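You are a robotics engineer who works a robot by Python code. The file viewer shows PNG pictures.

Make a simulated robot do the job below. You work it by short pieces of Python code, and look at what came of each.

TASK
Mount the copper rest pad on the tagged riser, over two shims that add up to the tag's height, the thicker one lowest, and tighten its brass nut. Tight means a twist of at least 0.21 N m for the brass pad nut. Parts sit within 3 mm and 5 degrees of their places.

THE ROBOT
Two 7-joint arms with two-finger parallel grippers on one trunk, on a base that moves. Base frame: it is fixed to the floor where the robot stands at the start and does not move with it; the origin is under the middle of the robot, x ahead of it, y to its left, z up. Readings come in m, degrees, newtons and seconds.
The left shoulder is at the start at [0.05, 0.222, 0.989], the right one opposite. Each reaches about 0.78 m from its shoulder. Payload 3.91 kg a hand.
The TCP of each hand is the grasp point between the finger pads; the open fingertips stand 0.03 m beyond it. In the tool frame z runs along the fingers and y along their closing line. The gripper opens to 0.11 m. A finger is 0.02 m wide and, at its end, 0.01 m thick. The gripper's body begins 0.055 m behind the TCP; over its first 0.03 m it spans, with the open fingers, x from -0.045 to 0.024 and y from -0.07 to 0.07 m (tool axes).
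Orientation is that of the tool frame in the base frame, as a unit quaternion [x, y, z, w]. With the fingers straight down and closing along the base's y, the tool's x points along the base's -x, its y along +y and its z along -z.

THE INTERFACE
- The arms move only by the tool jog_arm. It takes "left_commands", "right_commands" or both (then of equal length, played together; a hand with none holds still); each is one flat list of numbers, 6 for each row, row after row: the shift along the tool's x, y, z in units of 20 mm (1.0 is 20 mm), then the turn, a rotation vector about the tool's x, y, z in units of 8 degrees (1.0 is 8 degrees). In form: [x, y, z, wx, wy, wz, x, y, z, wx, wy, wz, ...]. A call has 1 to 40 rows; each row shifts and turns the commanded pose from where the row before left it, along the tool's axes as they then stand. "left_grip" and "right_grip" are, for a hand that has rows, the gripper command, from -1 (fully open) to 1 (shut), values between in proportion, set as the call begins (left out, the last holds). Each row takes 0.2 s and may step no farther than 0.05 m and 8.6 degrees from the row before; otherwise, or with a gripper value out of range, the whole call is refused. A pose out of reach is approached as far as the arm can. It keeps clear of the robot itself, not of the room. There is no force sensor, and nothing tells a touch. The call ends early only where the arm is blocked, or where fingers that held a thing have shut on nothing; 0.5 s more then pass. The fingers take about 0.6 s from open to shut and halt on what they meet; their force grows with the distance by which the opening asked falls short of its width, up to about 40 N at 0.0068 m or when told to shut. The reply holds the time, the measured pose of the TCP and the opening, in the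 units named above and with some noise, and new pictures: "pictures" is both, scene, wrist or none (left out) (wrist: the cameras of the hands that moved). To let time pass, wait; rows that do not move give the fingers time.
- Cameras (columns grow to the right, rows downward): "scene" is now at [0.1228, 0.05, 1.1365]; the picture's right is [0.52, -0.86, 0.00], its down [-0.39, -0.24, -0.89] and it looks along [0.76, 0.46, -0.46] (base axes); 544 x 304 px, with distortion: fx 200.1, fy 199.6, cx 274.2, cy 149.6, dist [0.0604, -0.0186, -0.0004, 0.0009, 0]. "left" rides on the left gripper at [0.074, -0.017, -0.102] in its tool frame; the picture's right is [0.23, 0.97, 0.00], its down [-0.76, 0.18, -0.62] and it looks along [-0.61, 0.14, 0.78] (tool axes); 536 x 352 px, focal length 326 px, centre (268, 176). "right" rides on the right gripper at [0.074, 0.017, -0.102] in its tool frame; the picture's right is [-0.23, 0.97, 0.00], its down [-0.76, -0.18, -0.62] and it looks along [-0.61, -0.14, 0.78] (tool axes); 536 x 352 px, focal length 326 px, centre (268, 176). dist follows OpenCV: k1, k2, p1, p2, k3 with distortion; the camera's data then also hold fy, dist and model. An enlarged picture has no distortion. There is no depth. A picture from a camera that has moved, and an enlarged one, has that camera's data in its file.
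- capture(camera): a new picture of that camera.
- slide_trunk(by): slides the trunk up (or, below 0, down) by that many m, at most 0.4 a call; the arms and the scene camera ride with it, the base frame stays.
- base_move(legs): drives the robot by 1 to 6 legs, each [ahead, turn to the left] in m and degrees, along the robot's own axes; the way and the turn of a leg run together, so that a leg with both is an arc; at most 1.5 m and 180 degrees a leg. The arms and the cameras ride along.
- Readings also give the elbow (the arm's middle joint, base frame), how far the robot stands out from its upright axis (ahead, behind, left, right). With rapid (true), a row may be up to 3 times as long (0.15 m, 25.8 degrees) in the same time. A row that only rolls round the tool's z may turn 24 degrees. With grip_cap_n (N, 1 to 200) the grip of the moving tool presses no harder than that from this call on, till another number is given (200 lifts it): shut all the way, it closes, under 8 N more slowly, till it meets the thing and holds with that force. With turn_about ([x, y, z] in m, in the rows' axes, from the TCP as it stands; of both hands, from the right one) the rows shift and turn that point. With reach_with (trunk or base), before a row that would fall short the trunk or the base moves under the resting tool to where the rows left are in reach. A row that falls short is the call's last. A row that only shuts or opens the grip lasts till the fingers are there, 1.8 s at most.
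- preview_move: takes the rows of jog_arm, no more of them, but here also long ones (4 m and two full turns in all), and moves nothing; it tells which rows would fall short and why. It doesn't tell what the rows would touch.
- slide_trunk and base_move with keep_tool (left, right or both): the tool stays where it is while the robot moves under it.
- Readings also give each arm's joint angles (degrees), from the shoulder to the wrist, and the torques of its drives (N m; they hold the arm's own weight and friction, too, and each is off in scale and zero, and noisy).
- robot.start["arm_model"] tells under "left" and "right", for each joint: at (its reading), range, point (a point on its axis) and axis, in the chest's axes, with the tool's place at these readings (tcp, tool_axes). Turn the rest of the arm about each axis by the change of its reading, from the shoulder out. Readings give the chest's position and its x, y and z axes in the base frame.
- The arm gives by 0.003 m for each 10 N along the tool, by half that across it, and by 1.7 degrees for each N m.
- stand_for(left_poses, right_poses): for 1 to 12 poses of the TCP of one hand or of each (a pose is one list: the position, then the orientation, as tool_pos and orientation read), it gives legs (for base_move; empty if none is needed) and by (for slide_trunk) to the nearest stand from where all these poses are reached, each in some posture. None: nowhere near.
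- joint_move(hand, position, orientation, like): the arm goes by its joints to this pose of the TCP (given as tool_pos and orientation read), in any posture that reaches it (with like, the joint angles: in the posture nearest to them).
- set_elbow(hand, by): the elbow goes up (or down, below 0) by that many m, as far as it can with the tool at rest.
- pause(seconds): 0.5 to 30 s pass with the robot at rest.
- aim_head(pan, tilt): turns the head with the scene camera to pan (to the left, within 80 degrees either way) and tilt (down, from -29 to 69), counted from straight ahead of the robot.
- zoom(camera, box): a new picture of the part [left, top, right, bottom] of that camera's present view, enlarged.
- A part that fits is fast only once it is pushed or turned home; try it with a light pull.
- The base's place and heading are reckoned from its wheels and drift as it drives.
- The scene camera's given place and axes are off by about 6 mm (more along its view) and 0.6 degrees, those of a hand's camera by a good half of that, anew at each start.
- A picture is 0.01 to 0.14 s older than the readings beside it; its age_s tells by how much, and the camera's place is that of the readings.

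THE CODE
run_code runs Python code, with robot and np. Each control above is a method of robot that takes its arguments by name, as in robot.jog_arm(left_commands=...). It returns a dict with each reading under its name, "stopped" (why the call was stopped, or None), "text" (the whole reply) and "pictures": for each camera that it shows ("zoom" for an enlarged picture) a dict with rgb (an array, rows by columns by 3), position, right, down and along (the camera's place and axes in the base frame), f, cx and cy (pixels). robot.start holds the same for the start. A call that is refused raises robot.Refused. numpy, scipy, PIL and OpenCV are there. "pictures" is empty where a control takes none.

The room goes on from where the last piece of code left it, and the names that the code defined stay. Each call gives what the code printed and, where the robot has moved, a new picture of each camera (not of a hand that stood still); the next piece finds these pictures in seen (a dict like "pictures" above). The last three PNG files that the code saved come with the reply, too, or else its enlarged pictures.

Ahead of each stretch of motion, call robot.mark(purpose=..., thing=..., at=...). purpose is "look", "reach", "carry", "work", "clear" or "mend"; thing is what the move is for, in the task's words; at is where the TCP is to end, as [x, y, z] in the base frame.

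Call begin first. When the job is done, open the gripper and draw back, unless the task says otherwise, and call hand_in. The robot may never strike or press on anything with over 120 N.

Request:
begin()

```text
The code runs in /workdir/runs/start0.
t: 0.0
left_tool_pos: [0.2992, 0.3731, 1.1857]
left_orientation: [0.0, 1.0, 0.001, 0.0]
left_width: 0.1099
left_joint angles: [5.5, 145.7, 15.5, 76.6, 145.3, -115.2, 5.4]
left_joint torques: [5.26, 5.31, 2.83, -3.5, -0.02, -0.01, 0.08]
left_elbow: [0.044, 0.3864, 1.2399]
right_tool_pos: [0.3395, -0.0286, 1.1672]
right_orientation: [0.0, 1.0, 0.001, -0.001]
right_width: 0.1098
right_joint angles: [141.9, 11.1, -90.2, 68.2, -43.0, 115.2, -111.9]
right_joint torques: [5.98, 1.65, 3.29, -3.71, 0.09, 0.07, 0.06]
right_elbow: [0.2313, -0.2588, 1.2233]
trunk travel left (down, up): [-0.231, 0.251]
robot x, y, heading: [0.0016, 0.0018, 0.0]
stands out: [0.385, 0.293, 0.452, 0.321]
chest position: [-0.0001, -0.0011, 0.9902]
chest axes: [[1.0, 0.0, 0.0], [0.0, 1.0, 0.0], [0.0, 0.0, 1.0]]
head pan, tilt: [31.1, 27.1]
at 0 s; pictures: scene, right, left
```

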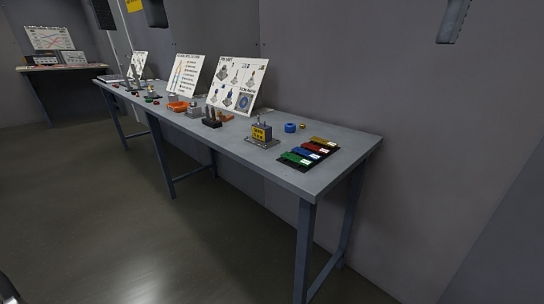

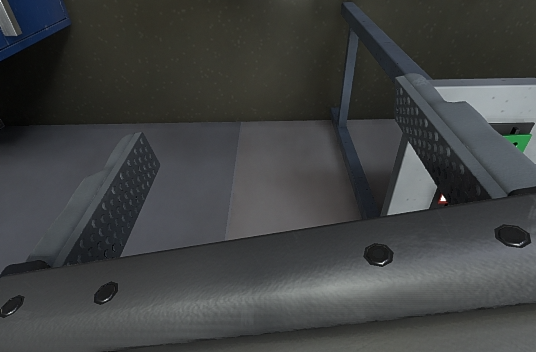

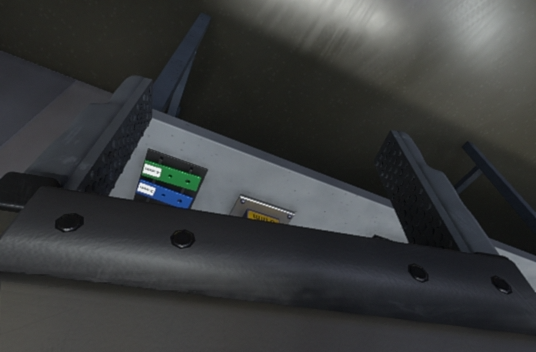

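```python
import json
from PIL import Image
print({k:(v if k not in('pictures','text') else None) for k,v in robot.start.items()})
def save(p,name):
    Image.fromarray(p['rgb']).save(name)
def zoom(cam,box,name):
    r=robot.zoom(camera=cam,box=box); p=r['pictures']['zoom']; save(p,name); return p
z1=zoom('scene',[235,105,345,180],'z1.png')
z2=zoom('scene',[195,50,285,125],'z2.png')
z3=zoom('scene',[150,70,250,135],'z3.png')
print({k:v for k,v in z1.items() if k!='rgb'}, z1['rgb'].shape)
print({k:v for k,v in robot.start['pictures']['scene'].items() if k!='rgb'})
```

```text
{'stopped': None, 'text': None, 't': 0.0, 'left_tool_pos': [0.2992, 0.3731, 1.1857], 'left_orientation': [0.0, 1.0, 0.001, 0.0], 'left_width': 0.1099, 'left_joint angles': [5.5, 145.7, 15.5, 76.6, 145.3, -115.2, 5.4], 'left_joint torques': [5.26, 5.31, 2.83, -3.5, -0.02, -0.01, 0.08], 'left_elbow': [0.044, 0.3864, 1.2399], 'right_tool_pos': [0.3395, -0.0286, 1.1672], 'right_orientation': [0.0, 1.0, 0.001, -0.001], 'right_width': 0.1098, 'right_joint angles': [141.9, 11.1, -90.2, 68.2, -43.0, 115.2, -111.9], 'right_joint torques': [5.98, 1.65, 3.29, -3.71, 0.09, 0.07, 0.06], 'right_elbow': [0.2313, -0.2588, 1.2233], 'trunk travel left (down, up)': [-0.231, 0.251], 'robot x, y, heading': [0.0016, 0.0018, 0.0], 'stands out': [0.385, 0.293, 0.452, 0.321], 'chest position': [-0.0001, -0.0011, 0.9902], 'chest axes': [[1.0, 0.0, 0.0], [0.0, 1.0, 0.0], [0.0, 0.0, 1.0]], 'head pan, tilt': [31.1, 27.1], 'pictures': None, 'arm_model': {'left': {'at': [5.48, 145.69, 15.52, 76.62, 145.28, -115.17, 5.41], 'range': [[-66.0, 170.0], [-23.0, 147.0], [-147.0, 147.0], [2.0, 144.0], [-164.0, 164.0], [-115.0, 115.0], [-172.0, 172.0]], 'point': [[0.05, 0.1578, 0.0], [0.05, 0.2222, 0.0], [0.043, 0.2726, 0.0734], [0.0454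, 0.3856, 0.2495], [0.1225, 0.3898, 0.3037], [0.2989, 0.3732, 0.3871], [0.299, 0.3732, 0.3321]], 'axis': [[0.0, -1.0, 0.0], [0.9954, 0.0, 0.0955], [0.0789, -0.5637, -0.8222], [0.3183, 0.7958, -0.5151], [-0.9008, 0.0846, -0.4259], [-0.0934, -0.9956, -0.0002], [-0.0007, -0.0001, 1.0]], 'slides': [False, False, False, False, False, False, False], 'tcp': [0.2991, 0.3732, 0.1971], 'tool_axes': [[-1.0, -0.0008, -0.0007], [-0.0008, 1.0, 0.0001], [0.0007, 0.0001, -1.0]]}, 'right': {'at': [141.87, 11.08, -90.17, 68.2, -43.02, 115.16, -111.86], 'range': [[-66.0, 170.0], [-23.0, 147.0], [-147.0, 147.0], [2.0, 144.0], [-164.0, 164.0], [-115.0, 115.0], [-172.0, 172.0]], 'point': [[0.05, -0.1578, 0.0], [0.05, -0.2222, 0.0], [0.1041, -0.2394, 0.0689], [0.2328, -0.2598, 0.2327], [0.2742, -0.1933, 0.2851], [0.3403, -0.0288, 0.3684], [0.3403, -0.0288, 0.3134]], 'axis': [[0.0, -1.0, 0.0], [0.7866, 0.0, -0.6175], [0.606, -0.1922, 0.7719], [-0.7862, 0.003, 0.6179], [0.3375, 0.8398, 0.4253], [-0.928, 0.3726, 0.0006], [-0.0005, 0.0004, -1.0]], 'slides': [False, False, False, False, False, False, False], 'tcp': [0.3402, -0.0287, 0.1784], 'tool_axes': [[-1.0, 0.0004, 0.0005], [0.0004, 1.0, 0.0004], [-0.0005, 0.0004, -1.0]]}}}
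{'position': array([0.1228, 0.05  , 1.1365]), 'right': array([ 0.5168, -0.8561,  0.    ]), 'down': array([-0.3897, -0.2353, -0.8904]), 'along': array([ 0.7622,  0.4602, -0.4552]), 'f': 819.2, 'cx': 208.2, 'cy': 182.4, 'age_s': 0.091} (307, 544, 3)
{'position': array([0.1228, 0.05  , 1.1365]), 'right': array([ 0.5168, -0.8561,  0.    ]), 'down': array([-0.3897, -0.2353, -0.8904]), 'along': array([ 0.7622,  0.4602, -0.4552]), 'f': 200.1, 'cx': 274.2, 'cy': 149.6, 'fy': 199.6, 'dist': array([ 0.0604, -0.0186, -0.0004,  0.0009,  0.    ]), 'model': 'radial', 'age_s': 0.091}
at 0 s; pictures: z1.png, z2.png, z3.png
```

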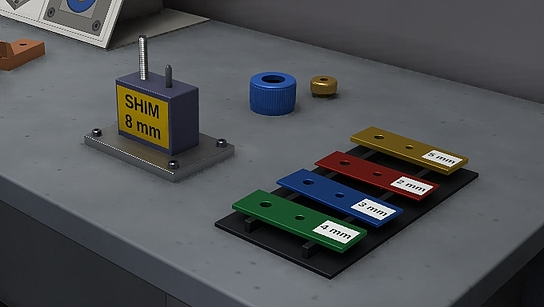

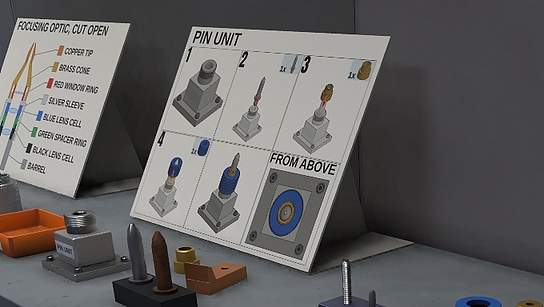

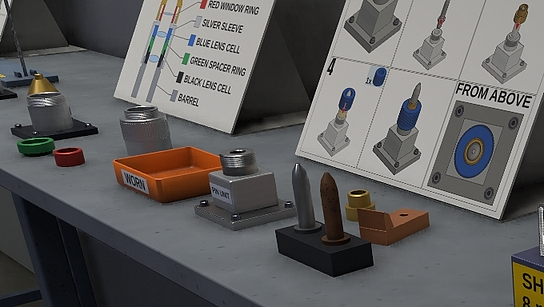

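```python
z1=zoom('scene',[238,112,308,152],'z1.png')
z2=zoom('scene',[195,98,245,130],'z2.png')
z3=zoom('scene',[272,132,344,176],'z3.png')
for n in ['z1','z2','z3']:
    im=Image.open(n+'.png'); im.resize((im.width*2,im.height*2),Image.LANCZOS).save(n+'.png')
for z in (z1,z2,z3): print({k:v for k,v in z.items() if k!='rgb'}, z['rgb'].shape)
```

```text
{'position': array([0.1228, 0.05  , 1.1365]), 'right': array([ 0.5168, -0.8561,  0.    ]), 'down': array([-0.3897, -0.2353, -0.8904]), 'along': array([ 0.7622,  0.4602, -0.4552]), 'f': 1537.7, 'cx': 281.3, 'cy': 288.8, 'age_s': 0.091} (307, 544, 3)
{'position': array([0.1228, 0.05  , 1.1365]), 'right': array([ 0.5168, -0.8561,  0.    ]), 'down': array([-0.3897, -0.2353, -0.8904]), 'along': array([ 0.7622,  0.4602, -0.4552]), 'f': 1918.2, 'cx': 787.8, 'cy': 493.4, 'age_s': 0.091} (307, 544, 3)
{'position': array([0.1228, 0.05  , 1.1365]), 'right': array([ 0.5168, -0.8561,  0.    ]), 'down': array([-0.3897, -0.2353, -0.8904]), 'along': array([ 0.7622,  0.4602, -0.4552]), 'f': 1396.4, 'cx': 38.1, 'cy': 122.8, 'age_s': 0.091} (307, 544, 3)
at 0 s; pictures: z1.png, z2.png, z3.png
```

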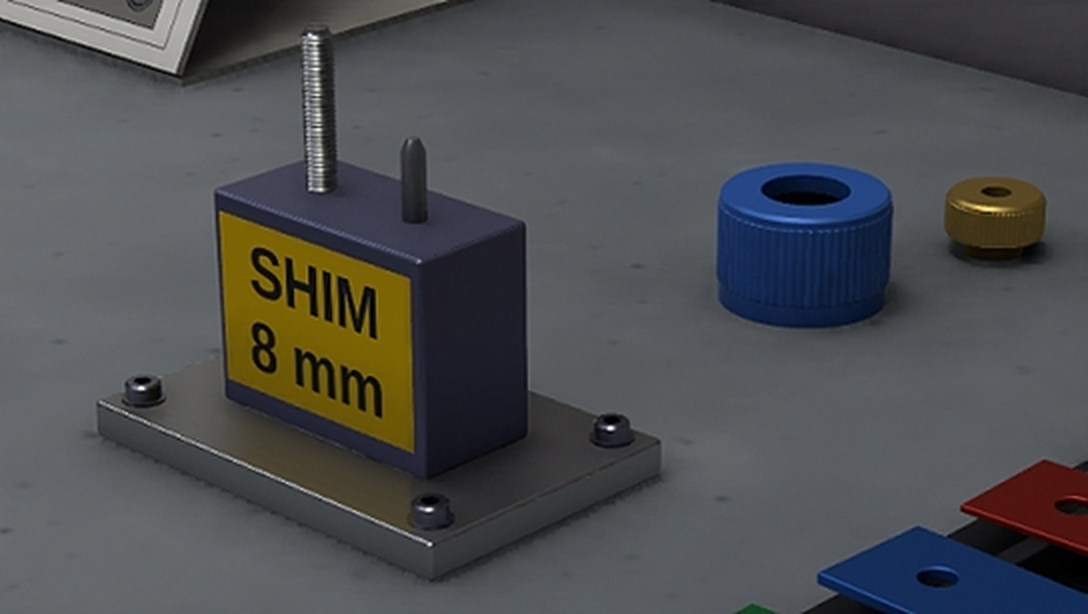

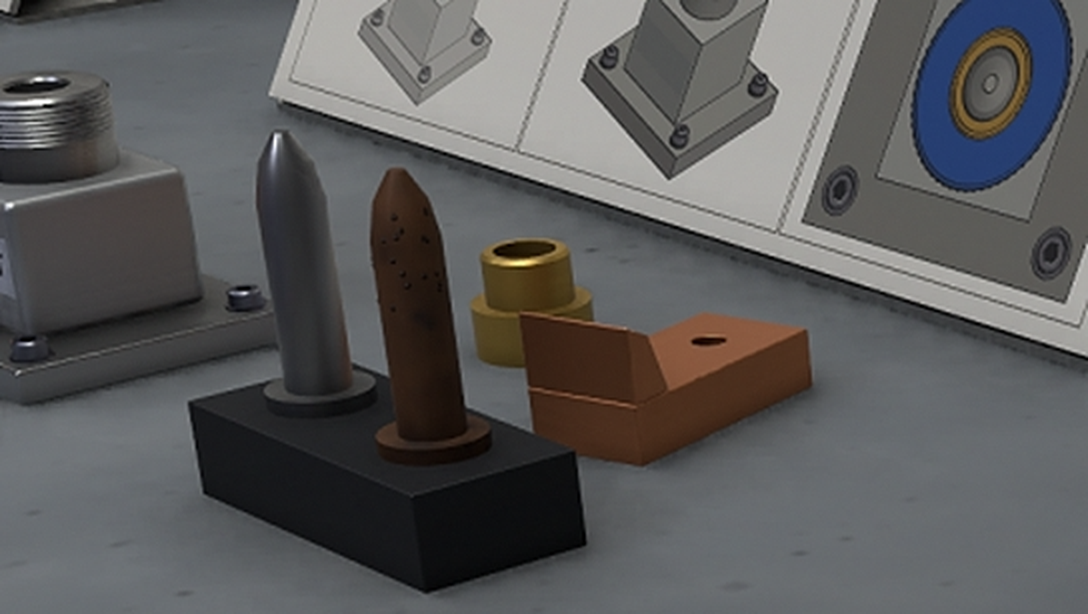

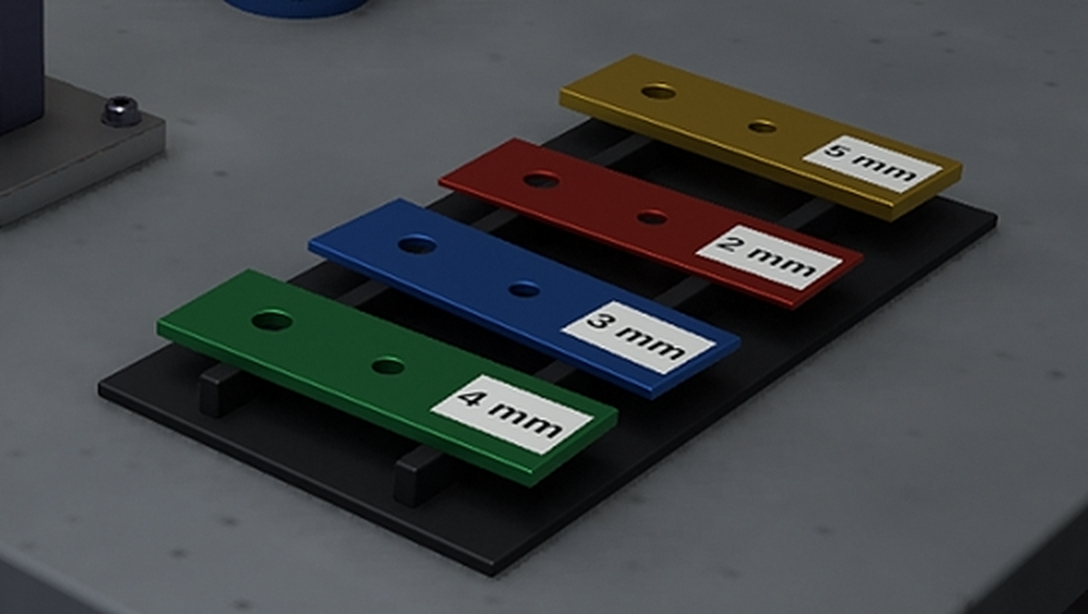

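```python
import cv2
from scipy.spatial.transform import Rotation as R
def ray(p,u,v):
    if 'dist' in p:
        K=np.array([[p['f'],0,p['cx']],[0,p.get('fy',p['f']),p['cy']],[0,0,1]])
        x,y=cv2.undistortPoints(np.array([[[u,v]]],float),K,np.array(p['dist']))[0,0]
    else:
        x=(u-p['cx'])/p['f']; y=(v-p['cy'])/p.get('fy',p['f'])
    d=np.array(p['right'])*x+np.array(p['down'])*y+np.array(p['along'])
    return np.array(p['position'],float),d/np.linalg.norm(d)
def onz(p,u,v,z):
    o,d=ray(p,u,v); return o+d*(z-o[2])/d[2]
def tri(obs):
    A=np.zeros((3,3));b=np.zeros(3);rs=[]
    for p,u,v in obs:
        o,d=ray(p,u,v);M=np.eye(3)-np.outer(d,d);A+=M;b+=M@o;rs.append((o,M))
    X=np.linalg.solve(A,b)
    return X,[np.linalg.norm(M@(X-o)) for o,M in rs]
def proj(p,X):
    d=np.array(X)-p['position'];z=d@p['along']
    return np.array([p['cx']+p['f']*(d@p['right'])/z,p['cy']+p.get('fy',p['f'])*(d@p['down'])/z])
def zoom(cam,box,name,s=2):
    r=robot.zoom(camera=cam,box=box); p=r['pictures']['zoom']
    im=Image.fromarray(p['rgb']); im=im.resize((im.width*s,im.height*s),Image.LANCZOS); im.save(name)
    q=dict(p); q['rgb']=np.array(im); q['f']=p['f']*s; q['cx']=(p['cx']+.5)*s-.5; q['cy']=(p['cy']+.5)*s-.5
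    return q
def up(p,s=2):
    q=dict(p); q['f']=p['f']*s; q['cx']=(p['cx']+.5)*s-.5; q['cy']=(p['cy']+.5)*s-.5
    if 'fy' in p: q['fy']=p['fy']*s
    im=Image.fromarray(p['rgb']); q['rgb']=np.array(im.resize((im.width*s,im.height*s),Image.LANCZOS))
    return q
np.set_printoptions(precision=4,suppress=True)
S1,S2,S3=up(z1),up(z2),up(z3)
L1=zoom('left',[120,135,230,215],'a.png')
L2=zoom('left',[210,170,320,240],'b.png')
R1=zoom('right',[420,70,536,210],'c.png')
for z in (L1,L2,R1): print({k:v for k,v in z.items() if k!='rgb'}, z['rgb'].shape)
```

```text
{'position': array([0.2261, 0.3568, 1.2886]), 'right': array([-0.2282,  0.9737, -0.0017]), 'down': array([0.7606, 0.1793, 0.624 ]), 'along': array([ 0.6079,  0.1411, -0.7814]), 'f': 2864.0, 'cx': 1354.9, 'cy': 361.3, 'age_s': 0.068} (704, 1072, 3)
{'position': array([0.2261, 0.3568, 1.2886]), 'right': array([-0.2282,  0.9737, -0.0017]), 'down': array([0.7606, 0.1793, 0.624 ]), 'along': array([ 0.6079,  0.1411, -0.7814]), 'f': 3171.6, 'cx': 565.7, 'cy': 69.9, 'age_s': 0.068} (704, 1072, 3)
{'position': array([ 0.2673, -0.0122,  1.2699]), 'right': array([0.2264, 0.9741, 0.0007]), 'down': array([ 0.7621, -0.1775,  0.6227]), 'along': array([ 0.6067, -0.1404, -0.7824]), 'f': 1636.6, 'cx': -275.1, 'cy': 533.5, 'age_s': 0.083} (704, 1072, 3)
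at 0 s; pictures: a.png, b.png, c.png
```

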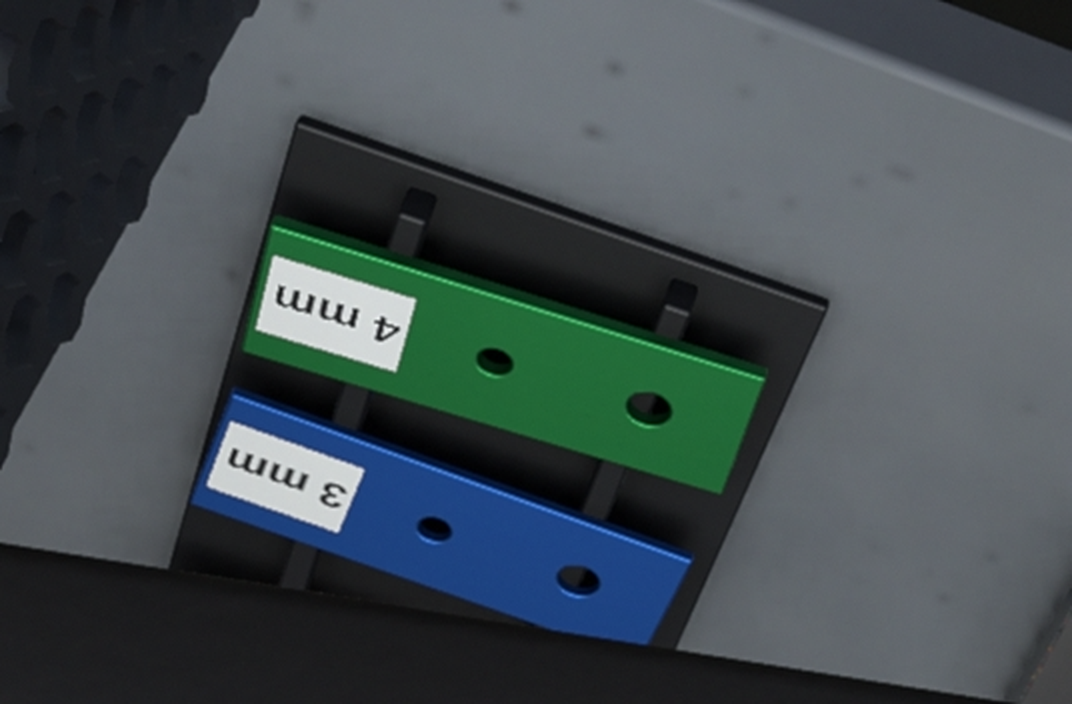

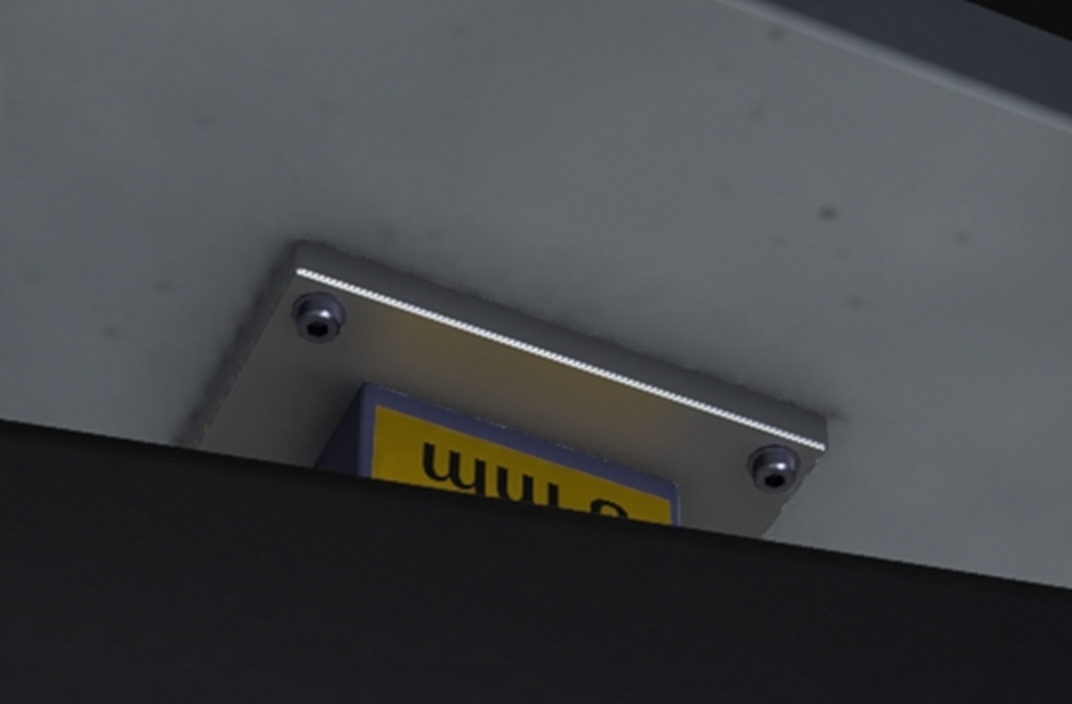

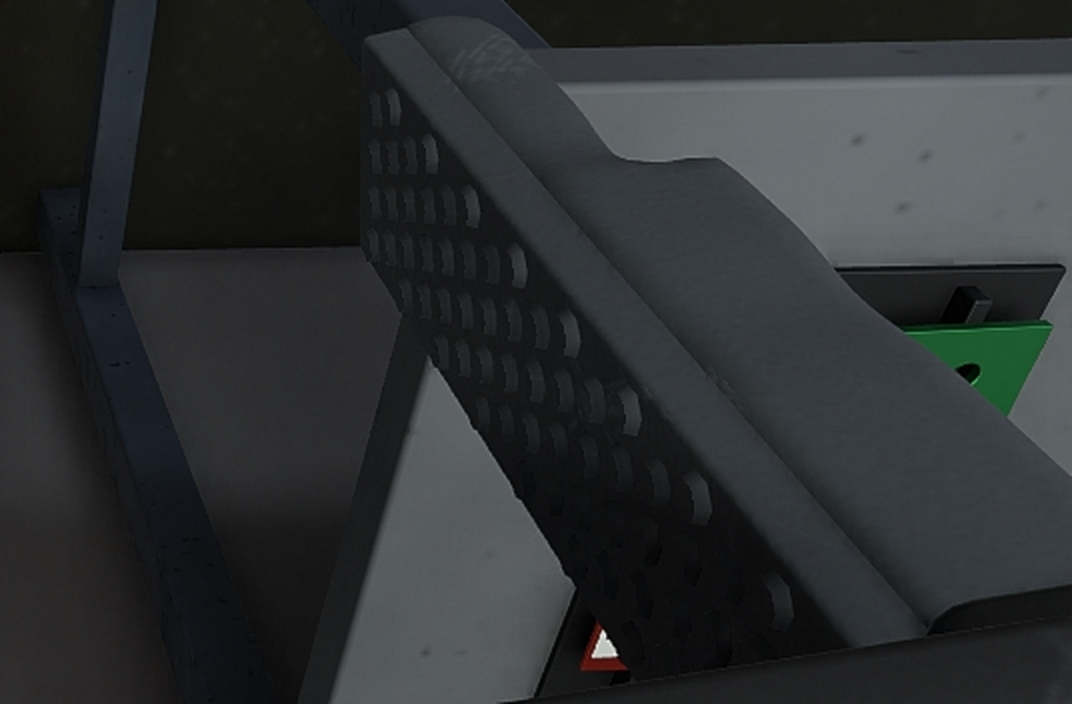

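```python
print('green big',tri([(S3,271,319),(L1,648,408),(R1,965,377)]))
print('green small',tri([(S3,388,365),(L1,494,362)]))
print('blue big',tri([(S3,417,243),(L1,578,581)]))
print('blue small',tri([(S3,523,289),(L1,434,529)]))
print('rack corner',tri([(S3,99,386),(L1,828,305),(R1,1063,267)]))
print('rack corner2',tri([(S3,493,566),(L1,299,123)]))
print('green c',tri([(S3,157,322),(L1,766,378),(R1,1051,324)]))
print('green c',tri([(S3,531,473),(L1,274,224)]))
print('green c',tri([(S3,618,408),(L1,244,351)]))
print('green c',tri([(S3,249,269),(L1,721,493)]))
print('plate c',tri([(S1,432,546),(L2,298,271)]))
print('plate c',tri([(S1,98,402),(L2,825,447)]))
print('plate bottom c',tri([(S1,432,579),(L2,298,240)]))
```

```text
green big (array([0.6266, 0.3016, 0.8344]), [np.float64(0.0032539580612143903), np.float64(0.0021154480284847005), np.float64(0.004859637989977805)])
green small (array([0.6204, 0.2689, 0.8321]), [np.float64(0.0011439916939670408), np.float64(0.001143991693967321)])
blue big (array([0.6791, 0.2892, 0.8314]), [np.float64(0.0009665359023148034), np.float64(0.0009665359023144244)])
blue small (array([0.671 , 0.2582, 0.8311]), [np.float64(0.0010507575692261758), np.float64(0.001050757569226045)])
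rack corner (array([0.6037, 0.3337, 0.8184]), [np.float64(0.0031215711755029473), np.float64(0.0018382972241693496), np.float64(0.00444285341396992)])
rack corner2 (array([0.5815, 0.2255, 0.8161]), [np.float64(0.0012381936743750663), np.float64(0.0012381936743750869)])
green c (array([0.6137, 0.3242, 0.833 ]), [np.float64(0.0030235922298499467), np.float64(0.001757844656019242), np.float64(0.004246271131088487)])
green c (array([0.5964, 0.2248, 0.8308]), [np.float64(0.0009681799528975114), np.float64(0.0009681799528974965)])
green c (array([0.6302, 0.2189, 0.8312]), [np.float64(0.0009597540591349832), np.float64(0.0009597540591349486)])
green c (array([0.6459, 0.3172, 0.8317]), [np.float64(0.001125469013717197), np.float64(0.001125469013717233)])
plate c (array([0.6489, 0.4015, 0.8226]), [np.float64(0.0013463247762175463), np.float64(0.0013463247762177768)])
plate c (array([0.6704, 0.5161, 0.8244]), [np.float64(0.0014149806496299973), np.float64(0.0014149806496300767)])
plate bottom c (array([0.6476, 0.4008, 0.8149]), [np.float64(0.0014122340401974698), np.float64(0.001412234040197336)])
at 0 s; pictures: none, as the robot has not moved
```

```python
ZT=0.814
sc=robot.start['pictures']['scene']
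for n,(p,u,v,z) in dict(
 plate_back_r=(S1,661,440,ZT+.009),ris_fl_b=(S1,228,408,ZT+.009),ris_fr_b=(S1,426,478,ZT+.009),ris_br_b=(S1,527,435,ZT+.009),
 nut_b=(S1,993,246,ZT),cap_b=(S1,803,294,ZT),
 pad_fr=(S2,642,466,ZT),pad_br=(S2,812,387,ZT),brass=(S2,530,348,ZT),
 blk_fl=(S2,204,492,ZT),blk_fr=(S2,426,592,ZT),blk_br=(S2,586,543,ZT),card_l=(S2,272,103,ZT),card_r=(S1,182,82,ZT),
 y_big=(S3,658,91,ZT+.019),y_small=(S3,762,126,ZT+.019),y_fl=(S3,559,89,ZT+.019),y_fr=(S3,891,208,ZT+.019),y_br=(S3,962,166,ZT+.019),y_bl=(S3,634,55,ZT+.019),
 r_fl=(S3,438,181,ZT+.016),r_fr=(S3,796,304,ZT+.016),r_br=(S3,863,255,ZT+.016),r_bl=(S3,513,138,ZT+.016),
 b_fl=(S3,307,245,ZT+.017),b_fr=(S3,651,391,ZT+.017),b_br=(S3,741,338,ZT+.017),b_bl=(S3,400,198,ZT+.017),
 t_fr=(sc,315,196,ZT),t_br=(sc,383,137,ZT),t_fl=(sc,93,80,ZT),t_mid=(sc,200,137,ZT)).items():
    print(n,onz(p,u,v,z))
def height(p,u,v,xy):
    o,d=ray(p,u,v); t=((np.array(xy[:2])-o[:2])@d[:2])/(d[:2]@d[:2]); return o+t*d
print('riser top',height(S1,422,263,onz(S1,426,478,ZT+.009)))
zr=height(S1,422,263,onz(S1,426,478,ZT+.009))[2]
for n,(u,v) in dict(stud=(321,188),pin=(414,219),fl=(216,192),br=(525,222),bl=(325,156)).items(): print(n,onz(S1,u,v,zr))
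print('stud top',height(S1,316,29,onz(S1,321,188,zr)),'pin top',height(S1,413,139,onz(S1,414,219,zr)))
print('nut top',height(S1,996,191,onz(S1,993,246,ZT)))
print('pad top',height(S2,637,405,onz(S2,642,466,ZT)),height(S2,807,331,onz(S2,812,387,ZT)),height(S2,630,330,onz(S2,642,466,ZT)))
zp=height(S2,807,331,onz(S2,812,387,ZT))[2]
for n,(u,v) in dict(hole=(709,341),bl=(702,314),fl=(530,390),fin=(667,391)).items(): print(n,onz(S2,u,v,zp))
P=zoom('scene',[212,108,238,124],'a.png')
N=zoom('scene',[291,119,313,133],'b.png')
Image.fromarray(up(sc,3)['rgb']).save('c.png')
```

```text
plate_back_r [0.7239 0.3849 0.823 ]
ris_fl_b [0.6846 0.4875 0.823 ]
ris_fr_b [0.6758 0.4222 0.823 ]
ris_br_b [0.7094 0.4146 0.823 ]
nut_b [0.9101 0.3787 0.814 ]
cap_b [0.8479 0.409  0.814 ]
pad_fr [0.788  0.7261 0.814 ]
pad_br [0.8582 0.7315 0.814 ]
brass [0.8441 0.8203 0.814 ]
blk_fl [0.7177 0.8052 0.814 ]
blk_fr [0.6973 0.7076 0.814 ]
blk_br [0.7401 0.6989 0.814 ]
card_l [0.9954 1.0892 0.814 ]
card_r [0.9105 0.6754 0.814 ]
y_big [0.7896 0.2707 0.833 ]
y_small [0.7822 0.2395 0.833 ]
y_fl [0.7771 0.2939 0.833 ]
y_fr [0.7518 0.1965 0.833 ]
y_br [0.7848 0.1881 0.833 ]
y_bl [0.8094 0.2851 0.833 ]
r_fl [0.7141 0.3004 0.83  ]
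r_fr [0.6969 0.202  0.83  ]
r_br [0.7294 0.1962 0.83  ]
r_bl [0.7479 0.2945 0.83  ]
b_fl [0.6635 0.3117 0.831 ]
b_fr [0.6396 0.2157 0.831 ]
b_br [0.6728 0.2069 0.831 ]
b_bl [0.6984 0.3036 0.831 ]
t_fr [0.5018 0.1633 0.814 ]
t_br [0.9794 0.0639 0.814 ]
t_fl [1.0344 2.7077 0.814 ]
t_mid [0.6042 0.6879 0.814 ]
riser top [0.6759 0.422  0.8779]
stud [0.7054 0.4712 0.8779]
pin [0.6991 0.4397 0.8779]
fl [0.6897 0.4916 0.8779]
br [0.7111 0.4158 0.8779]
bl [0.7252 0.484  0.8779]
stud top [0.7055 0.471  0.9181] pin top [0.6992 0.4395 0.8979]
nut top [0.91   0.3789 0.8309]
pad top [0.7883 0.7257 0.8299] [0.8582 0.7315 0.8294] [0.7886 0.7254 0.8493]
hole [0.8383 0.7477 0.8294]
bl [0.8552 0.7656 0.8294]
fl [0.7844 0.7585 0.8294]
fin [0.8017 0.7282 0.8294]
at 0 s; pictures: a.png, b.png, c.png
```

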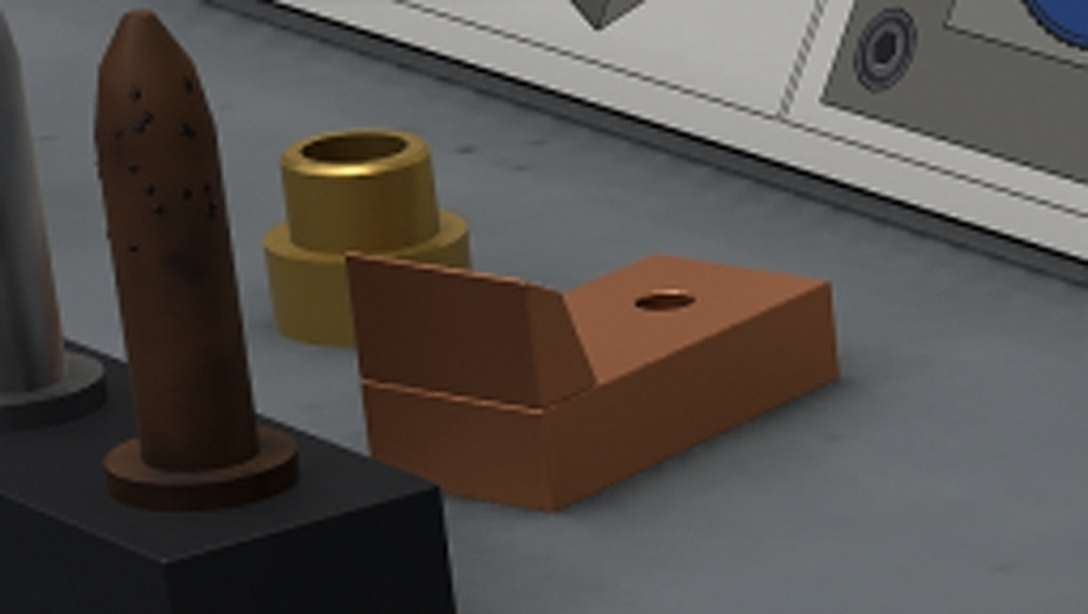

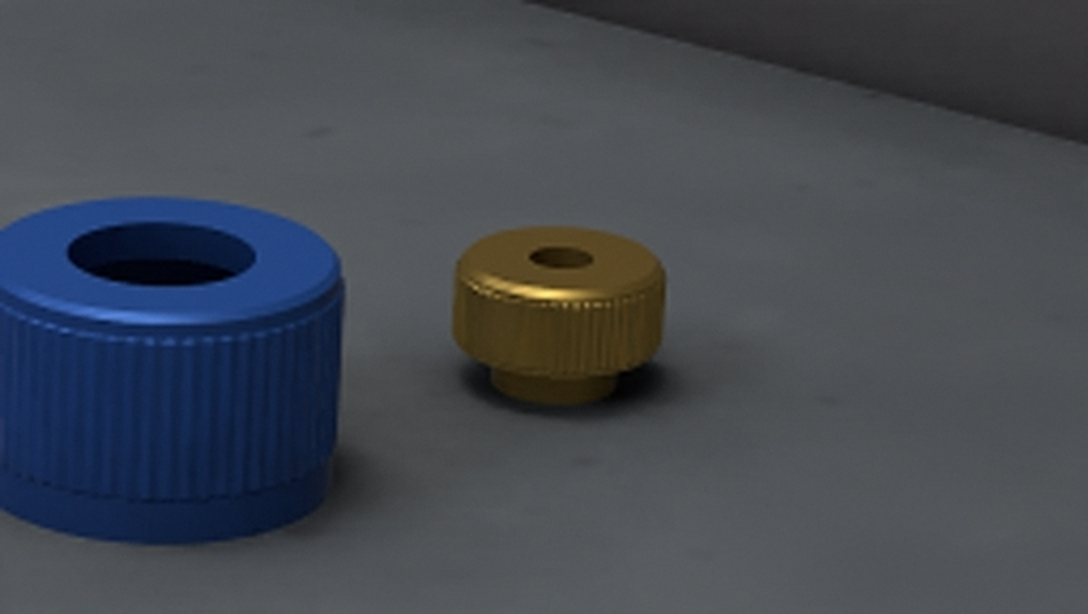

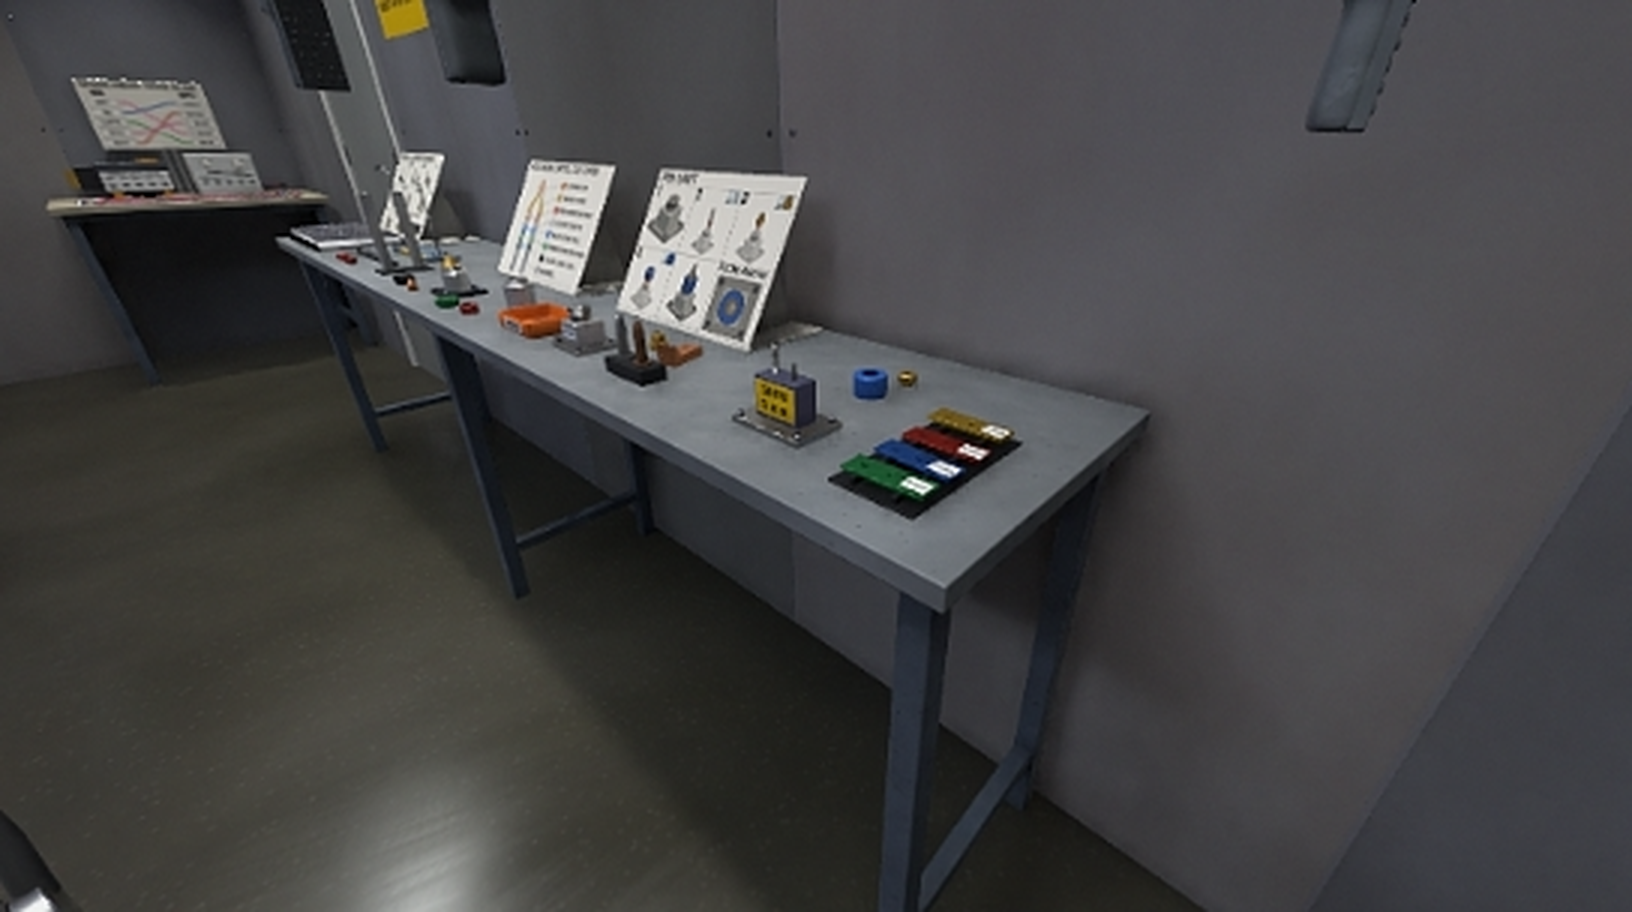

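```python
from scipy.optimize import least_squares
AM=robot.start['arm_model']
def fk(hand,q,full=False):
    m=AM[hand];Rm=np.eye(3);t=np.zeros(3);pts=[]
    for i in range(7):
        a=np.array(m['axis'][i]);a=a/np.linalg.norm(a);p=np.array(m['point'][i])
        pts.append(Rm@p+t)
        Ri=R.from_rotvec(a*np.radians(q[i]-m['at'][i])).as_matrix()
        t=t+Rm@(p-Ri@p);Rm=Rm@Ri
    P=Rm@np.array(m['tcp'])+t;A=Rm@np.array(m['tool_axes']).T
    return (P,A,pts) if full else (P,A)
for h in ('left','right'):
    P,A,pts=fk(h,[0]*7,True);print(h,P,A,np.array(pts))
def down(yaw,tilt=0):
    # tool x points to azimuth yaw (deg); tilt about the tool y
    c,s=np.cos(np.radians(yaw)),np.sin(np.radians(yaw))
    M=np.array([[c,s,0],[s,-c,0],[0,0,-1.]])
    return M@R.from_euler('y',tilt,degrees=True).as_matrix()
def pose(p,M): return [float(x) for x in list(p)+list(R.from_matrix(M).as_quat())]
C0=np.array([.5018,.1633]);hb=np.radians(-11.4);en=np.array([np.cos(hb),np.sin(hb)]);es=np.array([-en[1],en[0]])
def after(legs,x=0,y=0,h=0):
    for d,t in legs:
        h0=np.radians(h);tr=np.radians(t)
        if abs(t)<1e-6: x+=d*np.cos(h0);y+=d*np.sin(h0)
        else: r=d/tr;x+=r*(np.sin(h0+tr)-np.sin(h0));y-=r*(np.cos(h0+tr)-np.cos(h0))
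        h+=t
    v=np.array([x,y])-C0
    return np.array([x,y,h,v@en,v@es])
rp=[pose([.773,.203,.855],down(-101)),pose([.692,.403,.95],down(-101)),pose([.91,.379,.85],down(169)),pose([.705,.471,.95],down(169))]
lp=[pose([.82,.746,.85],down(184)),pose([.702,.455,.96],down(259))]
for kw in (dict(left_poses=lp,right_poses=rp),dict(right_poses=rp),dict(left_poses=lp+rp),dict(left_poses=lp,right_poses=rp+[pose([.97,.3,.85],down(169))]),dict(left_poses=lp,right_poses=rp+[pose([1.02,.3,.85],down(169))])):
    r=robot.stand_for(**kw);print(r['text'])
    if r.get('legs'): print(after(r['legs']))
b=onz(S2,433,435,ZT+.027);print(b,height(S2,397,168,b));b=onz(S2,320,385,ZT+.027);print(b,height(S2,279,131,b), height(S2,414,497,onz(S2,426,592,ZT)))
```

```text
left [ 0.05    0.2221 -0.7756] [[-1.     -0.0001  0.    ]
 [-0.0001  1.     -0.0001]
 [-0.     -0.0001 -1.    ]] [[ 0.05    0.1578  0.    ]
 [ 0.05    0.2222  0.    ]
 [ 0.05    0.2221 -0.0893]
 [ 0.07    0.2221 -0.2976]
 [ 0.0499  0.2222 -0.3898]
 [ 0.0499  0.2221 -0.5856]
 [ 0.05    0.2221 -0.6406]]
right [ 0.0499 -0.2222 -0.7756] [[-1.      0.     -0.0001]
 [ 0.      1.     -0.0001]
 [ 0.0001 -0.0001 -1.    ]] [[ 0.05   -0.1578  0.    ]
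 [ 0.05   -0.2222  0.    ]
 [ 0.05   -0.2222 -0.0893]
 [ 0.07   -0.2222 -0.2976]
 [ 0.05   -0.2223 -0.3897]
 [ 0.05   -0.2223 -0.5856]
 [ 0.05   -0.2223 -0.6406]]
legs: [[0.0, 54.5], [0.6452, 0.0], [0.0, -39.5]]
by: 0.1
[ 0.3747  0.5253 15.     -0.1962  0.3297]
legs: [[0.0, 49.4], [0.6915, 0.0], [0.0, -49.4]]
by: -0.1
[ 0.45    0.525   0.     -0.1223  0.3444]
legs: [[0.0, 59.0], [0.4373, 0.0], [0.0, -119.0]]
by: 0.0
[  0.2252   0.3748 -60.      -0.3129   0.1527]
legs: [[0.0, 54.5], [0.6452, 0.0], [0.0, -39.5]]
by: 0.1
[ 0.3747  0.5253 15.     -0.1962  0.3297]
legs: [[0.0, 54.5], [0.6452, 0.0], [0.0, -39.5]]
by: 0.1
[ 0.3747  0.5253 15.     -0.1962  0.3297]
[0.7231 0.727  0.841 ] [0.7234 0.7267 0.9046]
[0.7357 0.7784 0.841 ] [0.7354 0.7786 0.9036] [0.6976 0.7073 0.8371]
at 0 s; pictures: scene
```

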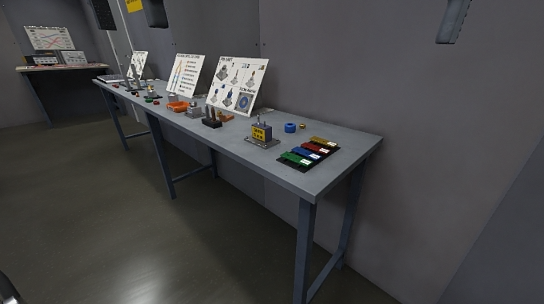

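```python
LIM=np.array(AM['left']['range'])
rng=np.random.default_rng(0)
def ik(hand,P,A,q0,w=1e-5):
    def f(q):
        p,a=fk(hand,q)
        return np.r_[(p-P),0.2*R.from_matrix(a@A.T).as_rotvec(),w*(q-q0)]
    s=least_squares(f,np.clip(q0,LIM[:,0]+.01,LIM[:,1]-.01),bounds=(LIM[:,0],LIM[:,1]),max_nfev=40)
    return s.x,np.linalg.norm(s.fun[:6])
def margin(q): return np.min(np.minimum(q-LIM[:,0],LIM[:,1]-q))
q0={h:np.array(AM[h]['at']) for h in AM}
for cz in (0.99,1.1,1.2):
    print('chest',cz)
    for h,items in (('right',[('yel',[.46,-.277,.855],-90),('blue',[.347,-.28,.855],-90),('over',[.339,-.098,.96],-90),('seat',[.339,-.098,.905],-90),('nut',[.557,-.078,.85],-135),('nuton',[.339,-.028,.95],-135)]),
                    ('left',[('pad',[.398,.265,.85],196),('padup',[.339,-.045,.97],270),('paddown',[.339,-.045,.92],270)])):
        q=q0[h].copy()
        for n,p,y in items:
            q,e=ik(h,np.array(p)-[0,0,cz],down(y),q)
            print(' ',h,n,q.round(0),round(e,4),round(margin(q)),(fk(h,q,True)[2][3]+[0,0,cz]).round(2))
```

```text
chest 0.99
  right yel [ 138.   39. -147.  125. -101.   56. -172.] 0.1267 0 [ 0.22 -0.4   1.15]
  right blue [ 145.   46. -147.  143.  -95.   65. -172.] 0.1019 0 [ 0.18 -0.43  1.16]
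  right over [  95.   29.  -62.  117.  -72.  115. -172.] 0.0242 0 [ 0.32 -0.35  1.02]
  right seat [  85.   29.  -62.  122.  -81.  115. -172.] 0.0232 0 [ 0.32 -0.35  0.98]
  right nut [  94.   15.  -87.   65.  -90.   94. -172.] 0.0162 0 [ 0.34 -0.28  1.01]
  right nuton [ 108.   21.  -79.  107.  -69.  101. -135.] 0.0 14 [ 0.32 -0.31  1.08]
  left pad [-29. 147.  16. 114. 132. -53.  48.] 0.0 0 [0.19 0.38 1.2 ]
  left padup [-59. 147.  88. 116. 120. -74. 172.] 0.0953 0 [0.27 0.37 1.12]
  left paddown [-66. 147.  87. 118. 114. -71. 172.] 0.0937 0 [0.29 0.37 1.09]
chest 1.1
  right yel [ 120.   40. -147.  119. -113.   51. -172.] 0.1008 0 [ 0.26 -0.4   1.2 ]
  right blue [ 123.   48. -147.  136. -112.   61. -172.] 0.0752 0 [ 0.23 -0.44  1.2 ]
  right over [  79.   30.  -68.  125.  -90.  111. -172.] 0.0273 0 [ 0.31 -0.36  1.06]
  right seat [ 103.   33. -105.  127.  -90.   79. -172.] 0.0269 0 [ 0.3  -0.37  1.15]
  right nut [  88.   15.  -99.   65.  -90.   79. -172.] 0.0153 0 [ 0.34 -0.28  1.09]
  right nuton [ 101.   22.  -93.  114.  -80.   86. -133.] 0.0 29 [ 0.33 -0.32  1.15]
  left pad [-47. 147.  16. 113. 117. -39.  59.] 0.0 0 [0.25 0.38 1.26]
  left padup [-66. 147.  78. 122. 109. -63. 172.] 0.0965 0 [0.29 0.37 1.2 ]
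  left paddown [-66. 147.  69. 124. 105. -55. 172.] 0.1044 0 [0.29 0.37 1.2 ]
chest 1.2
  right yel [ 104.   39. -147.  108. -123.   42. -172.] 0.0822 0 [ 0.29 -0.4   1.24]
  right blue [ 104.   48. -147.  125. -127.   53. -172.] 0.0566 0 [ 0.25 -0.44  1.23]
  right over [ 116.   24. -128.  126.  -90.   56. -172.] 0.0206 0 [ 0.31 -0.33  1.31]
  right seat [ 118.   12. -144.  121.  -90.   38. -172.] 0.0107 0 [ 0.32 -0.27  1.32]
  right nut [  82.   11. -110.   58.  -90.   66. -172.] 0.0206 0 [ 0.34 -0.26  1.15]
  right nuton [  97.   19. -109.  114.  -90.   72. -132.] 0.0 30 [ 0.34 -0.3   1.23]
  left pad [-66. 147.  19. 106. 102. -31.  70.] 0.0029 0 [0.29 0.38 1.29]
  left padup [-66. 147.  61. 125. 101. -47. 172.] 0.1175 0 [0.29 0.37 1.3 ]
  left paddown [-66. 147.  54. 126.  96. -40. 172.] 0.1356 0 [0.29 0.37 1.29]
at 0 s; pictures: none, as the robot has not moved
```

```python
def ik2(hand,P,A,q0,j,val):
    def f(q):
        p,a=fk(hand,q)
        return np.r_[(p-P),0.2*R.from_matrix(a@A.T).as_rotvec(),1e-2*(q[j]-val)]
    s=least_squares(f,q0,max_nfev=60)
    return s.x,np.linalg.norm(s.fun[:6])
for cz in (1.05,1.15,1.23):
    print('chest',cz)
    for h,items in (('right',[('yel',[.46,-.277,.855],180),('blue',[.347,-.28,.855],180),('over',[.339,-.098,.96],180),('nut',[.557,-.078,.85],180),('nuton',[.339,-.028,.95],180)]),
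                    ('left',[('pad',[.398,.265,.85],180),('padup',[.339,-.045,.97],180)])):
        for n,p,y in items:
            q=np.array([60,30,-40,100,-80,100,-100.]) if h=='right' else np.array([60,30,40,100,80,-100,100.])
            for v in (30,50,70):
                q,e=ik2(h,np.array(p)-[0,0,cz],down(y),q,1,v)
                print(' ',h,n,q.round(0),round(e,4),round(margin(q)),(fk(h,q,True)[2][3]+[0,0,cz]).round(2))
```

```text
chest 1.05
  right yel [  44.   30.  -18.   98. -134.  129. -154.] 0.0 -14 [ 0.24 -0.37  0.87]
  right yel [  62.   50.  -52.   98. -106.  107. -140.] 0.0 8 [ 0.24 -0.44  0.97]
  right yel [  89.   68.  -90.  110.  -91.   80. -139.] 0.0471 33 [ 0.18 -0.49  1.05]
  right blue [  26.   30.   -4.  126. -129.  142. -147.] 0.0 -27 [ 0.18 -0.37  0.83]
  right blue [  31.   50.  -18.  126. -110.  123. -133.] 0.0 -8 [ 0.17 -0.45  0.89]
  right blue [  63.   70.  -60.  126.  -95.   98. -127.] 0.0 17 [ 0.16 -0.5   1.  ]
  right over [ 82.  30. -60. 119. -83. 116. -91.] 0.0 -1 [ 0.32 -0.36  1.02]
  right over [ 109.   49.  -90.  127.  -72.   85. -101.] 0.0424 17 [ 0.25 -0.43  1.12]
  right over [ 109.   67.  -90.  137.  -74.   77. -109.] 0.1001 7 [ 0.18 -0.49  1.09]
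  right nut [  89.   28.  -90.   81.  -92.   80. -127.] 0.0491 35 [ 0.32 -0.35  1.04]
  right nut [  87.   45.  -90.  100.  -94.   67. -125.] 0.1149 44 [ 0.27 -0.42  1.04]
  right nut [  85.   63.  -90.  115.  -97.   55. -127.] 0.1832 29 [ 0.2  -0.48  1.04]
  right nuton [107.  29. -90. 117. -73.  86. -92.] 0.025 27 [ 0.31 -0.35  1.13]
  right nuton [106.  47. -90. 129. -75.  75. -98.] 0.0868 15 [ 0.26 -0.43  1.11]
  right nuton [ 105.   66.  -90.  141.  -78.   67. -104.] 0.1443 3 [ 0.19 -0.49  1.09]
  left pad [  34.   30.  -13.  114.   48. -135.   33.] 0.0 -20 [0.21 0.37 0.85]
  left pad [  45.   50.  -35.  114.   71. -116.   47.] 0.0 -1 [0.2  0.44 0.92]
  left pad [ 88.  69. -90. 119.  88. -84.  50.] 0.0224 25 [0.17 0.49 1.05]
  left padup [110.  27. -90. 116. 109. -76.  89.] 0.0722 28 [0.31 0.34 1.14]
  left padup [108.  45. -90. 130. 106. -66.  85.] 0.1353 14 [0.26 0.42 1.12]
  left padup [106.  64. -90. 142. 103. -58.  79.] 0.1942 2 [0.19 0.48 1.09]
chest 1.15
  right yel [  32.   30.  -20.   95. -140.  114. -158.] 0.0 1 [ 0.21 -0.37  0.94]
  right yel [  54.   50.  -60.   95. -112.   93. -142.] 0.0 22 [ 0.22 -0.44  1.04]
  right yel [  74.   68.  -90.  108. -101.   68. -139.] 0.0546 33 [ 0.18 -0.49  1.11]
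  right blue [  10.   30.   -6.  122. -142.  124. -156.] 0.0 -9 [ 0.11 -0.37  0.9 ]
  right blue [  17.   50.  -22.  122. -124.  108. -140.] 0.0 7 [ 0.12 -0.45  0.97]
  right blue [  71.   70.  -90.  122. -106.   78. -127.] 0.0008 22 [ 0.16 -0.49  1.11]
  right over [  61.   30.  -59.  123. -104.  115.  -97.] 0.0 0 [ 0.29 -0.36  1.03]
  right over [ 90.  49. -90. 130. -91.  82. -99.] 0.0398 14 [ 0.26 -0.43  1.15]
  right over [  88.   67.  -90.  139.  -93.   71. -107.] 0.0965 5 [ 0.18 -0.49  1.15]
  right nut [  77.   28.  -90.   79. -101.   71. -128.] 0.0546 44 [ 0.32 -0.34  1.09]
  right nut [  75.   45.  -90.   98. -104.   59. -126.] 0.1211 46 [ 0.27 -0.42  1.09]
  right nut [  73.   62.  -90.  113. -106.   48. -127.] 0.1911 31 [ 0.2  -0.48  1.1 ]
  right nuton [ 88.  29. -90. 120. -92.  85. -89.] 0.0244 24 [ 0.32 -0.35  1.14]
  right nuton [ 86.  47. -90. 131. -95.  73. -96.] 0.0854 13 [ 0.27 -0.43  1.14]
  right nuton [  84.   66.  -90.  142.  -98.   62. -104.] 0.1425 2 [ 0.19 -0.49  1.13]
  left pad [  21.   30.  -15.  110.  218. -241.  206.] 0.0 -126 [0.16 0.37 0.91]
  left pad [  34.   50.  -40.  110.  240. -258.  222.] 0.0 -143 [0.18 0.44 0.99]
  left pad [  72.   69.  -90.  116.  256. -288.  229.] 0.0306 -173 [0.17 0.49 1.11]
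  left padup [ 91.  27. -90. 119.  90. -76.  92.] 0.0715 25 [0.32 0.34 1.15]
  left padup [ 88.  46. -90. 131.  87. -65.  86.] 0.1338 13 [0.27 0.42 1.14]
  left padup [ 85.  64. -90. 143.  83. -55.  80.] 0.1923 1 [0.2  0.48 1.14]
chest 1.23
  right yel [  28.   30.  -25.   87. -143.  101. -160.] 0.0 12 [ 0.19 -0.36  1.01]
  right yel [  66.   50.  -90.   87. -105.   71. -140.] 0.0017 32 [ 0.24 -0.44  1.14]
  right yel [  63.   67.  -90.  104. -108.   57. -139.] 0.07 33 [ 0.17 -0.49  1.17]
  right blue [   3.   30.  -10.  113. -148.  108. -159.] 0.0 7 [ 0.08 -0.37  0.97]
  right blue [  12.   50.  -31.  113. -131.   94. -142.] 0.0 21 [ 0.11 -0.44  1.04]
  right blue [  57.   69.  -90.  116. -115.   65. -128.] 0.0171 28 [ 0.15 -0.49  1.16]
  right over [  47.   30.  -60.  121. -121.  111. -105.] 0.0 4 [ 0.25 -0.36  1.05]
  right over [  74.   49.  -90.  128. -106.   79. -100.] 0.0416 16 [ 0.25 -0.43  1.17]
  right over [  71.   67.  -90.  137. -109.   65. -108.] 0.0999 7 [ 0.18 -0.49  1.19]
  right nut [  68.   28.  -90.   76. -108.   63. -130.] 0.0659 42 [ 0.3  -0.34  1.13]
  right nut [  66.   44.  -90.   94. -111.   52. -127.] 0.1329 45 [ 0.26 -0.42  1.14]
  right nut [  64.   61.  -90.  109. -113.   42. -127.] 0.2044 35 [ 0.19 -0.47  1.16]
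  right nuton [  72.   29.  -90.  117. -108.   85.  -92.] 0.025 27 [ 0.31 -0.35  1.15]
  right nuton [  71.   47.  -90.  128. -110.   71.  -98.] 0.0873 16 [ 0.25 -0.43  1.16]
  right nuton [  67.   65.  -90.  139. -114.   58. -105.] 0.1466 5 [ 0.18 -0.48  1.18]
  left pad [  14.   30.  -19.  102.   34. -105.   23.] 0.0 10 [0.13 0.37 0.98]
  left pad [ 33.  50. -51. 102.  56. -87.  41.] 0.0 28 [0.17 0.44 1.07]
  left pad [ 60.  68. -90. 112.  67. -60.  48.] 0.0467 32 [0.16 0.49 1.16]
  left padup [ 75.  27. -90. 118.  74. -76.  90.] 0.0717 26 [0.31 0.34 1.16]
  left padup [ 72.  45. -90. 130.  71. -63.  85.] 0.1349 14 [0.26 0.42 1.16]
  left padup [ 69.  64. -90. 141.  67. -52.  79.] 0.195 3 [0.19 0.48 1.18]
at 0 s; pictures: none, as the robot has not moved
```

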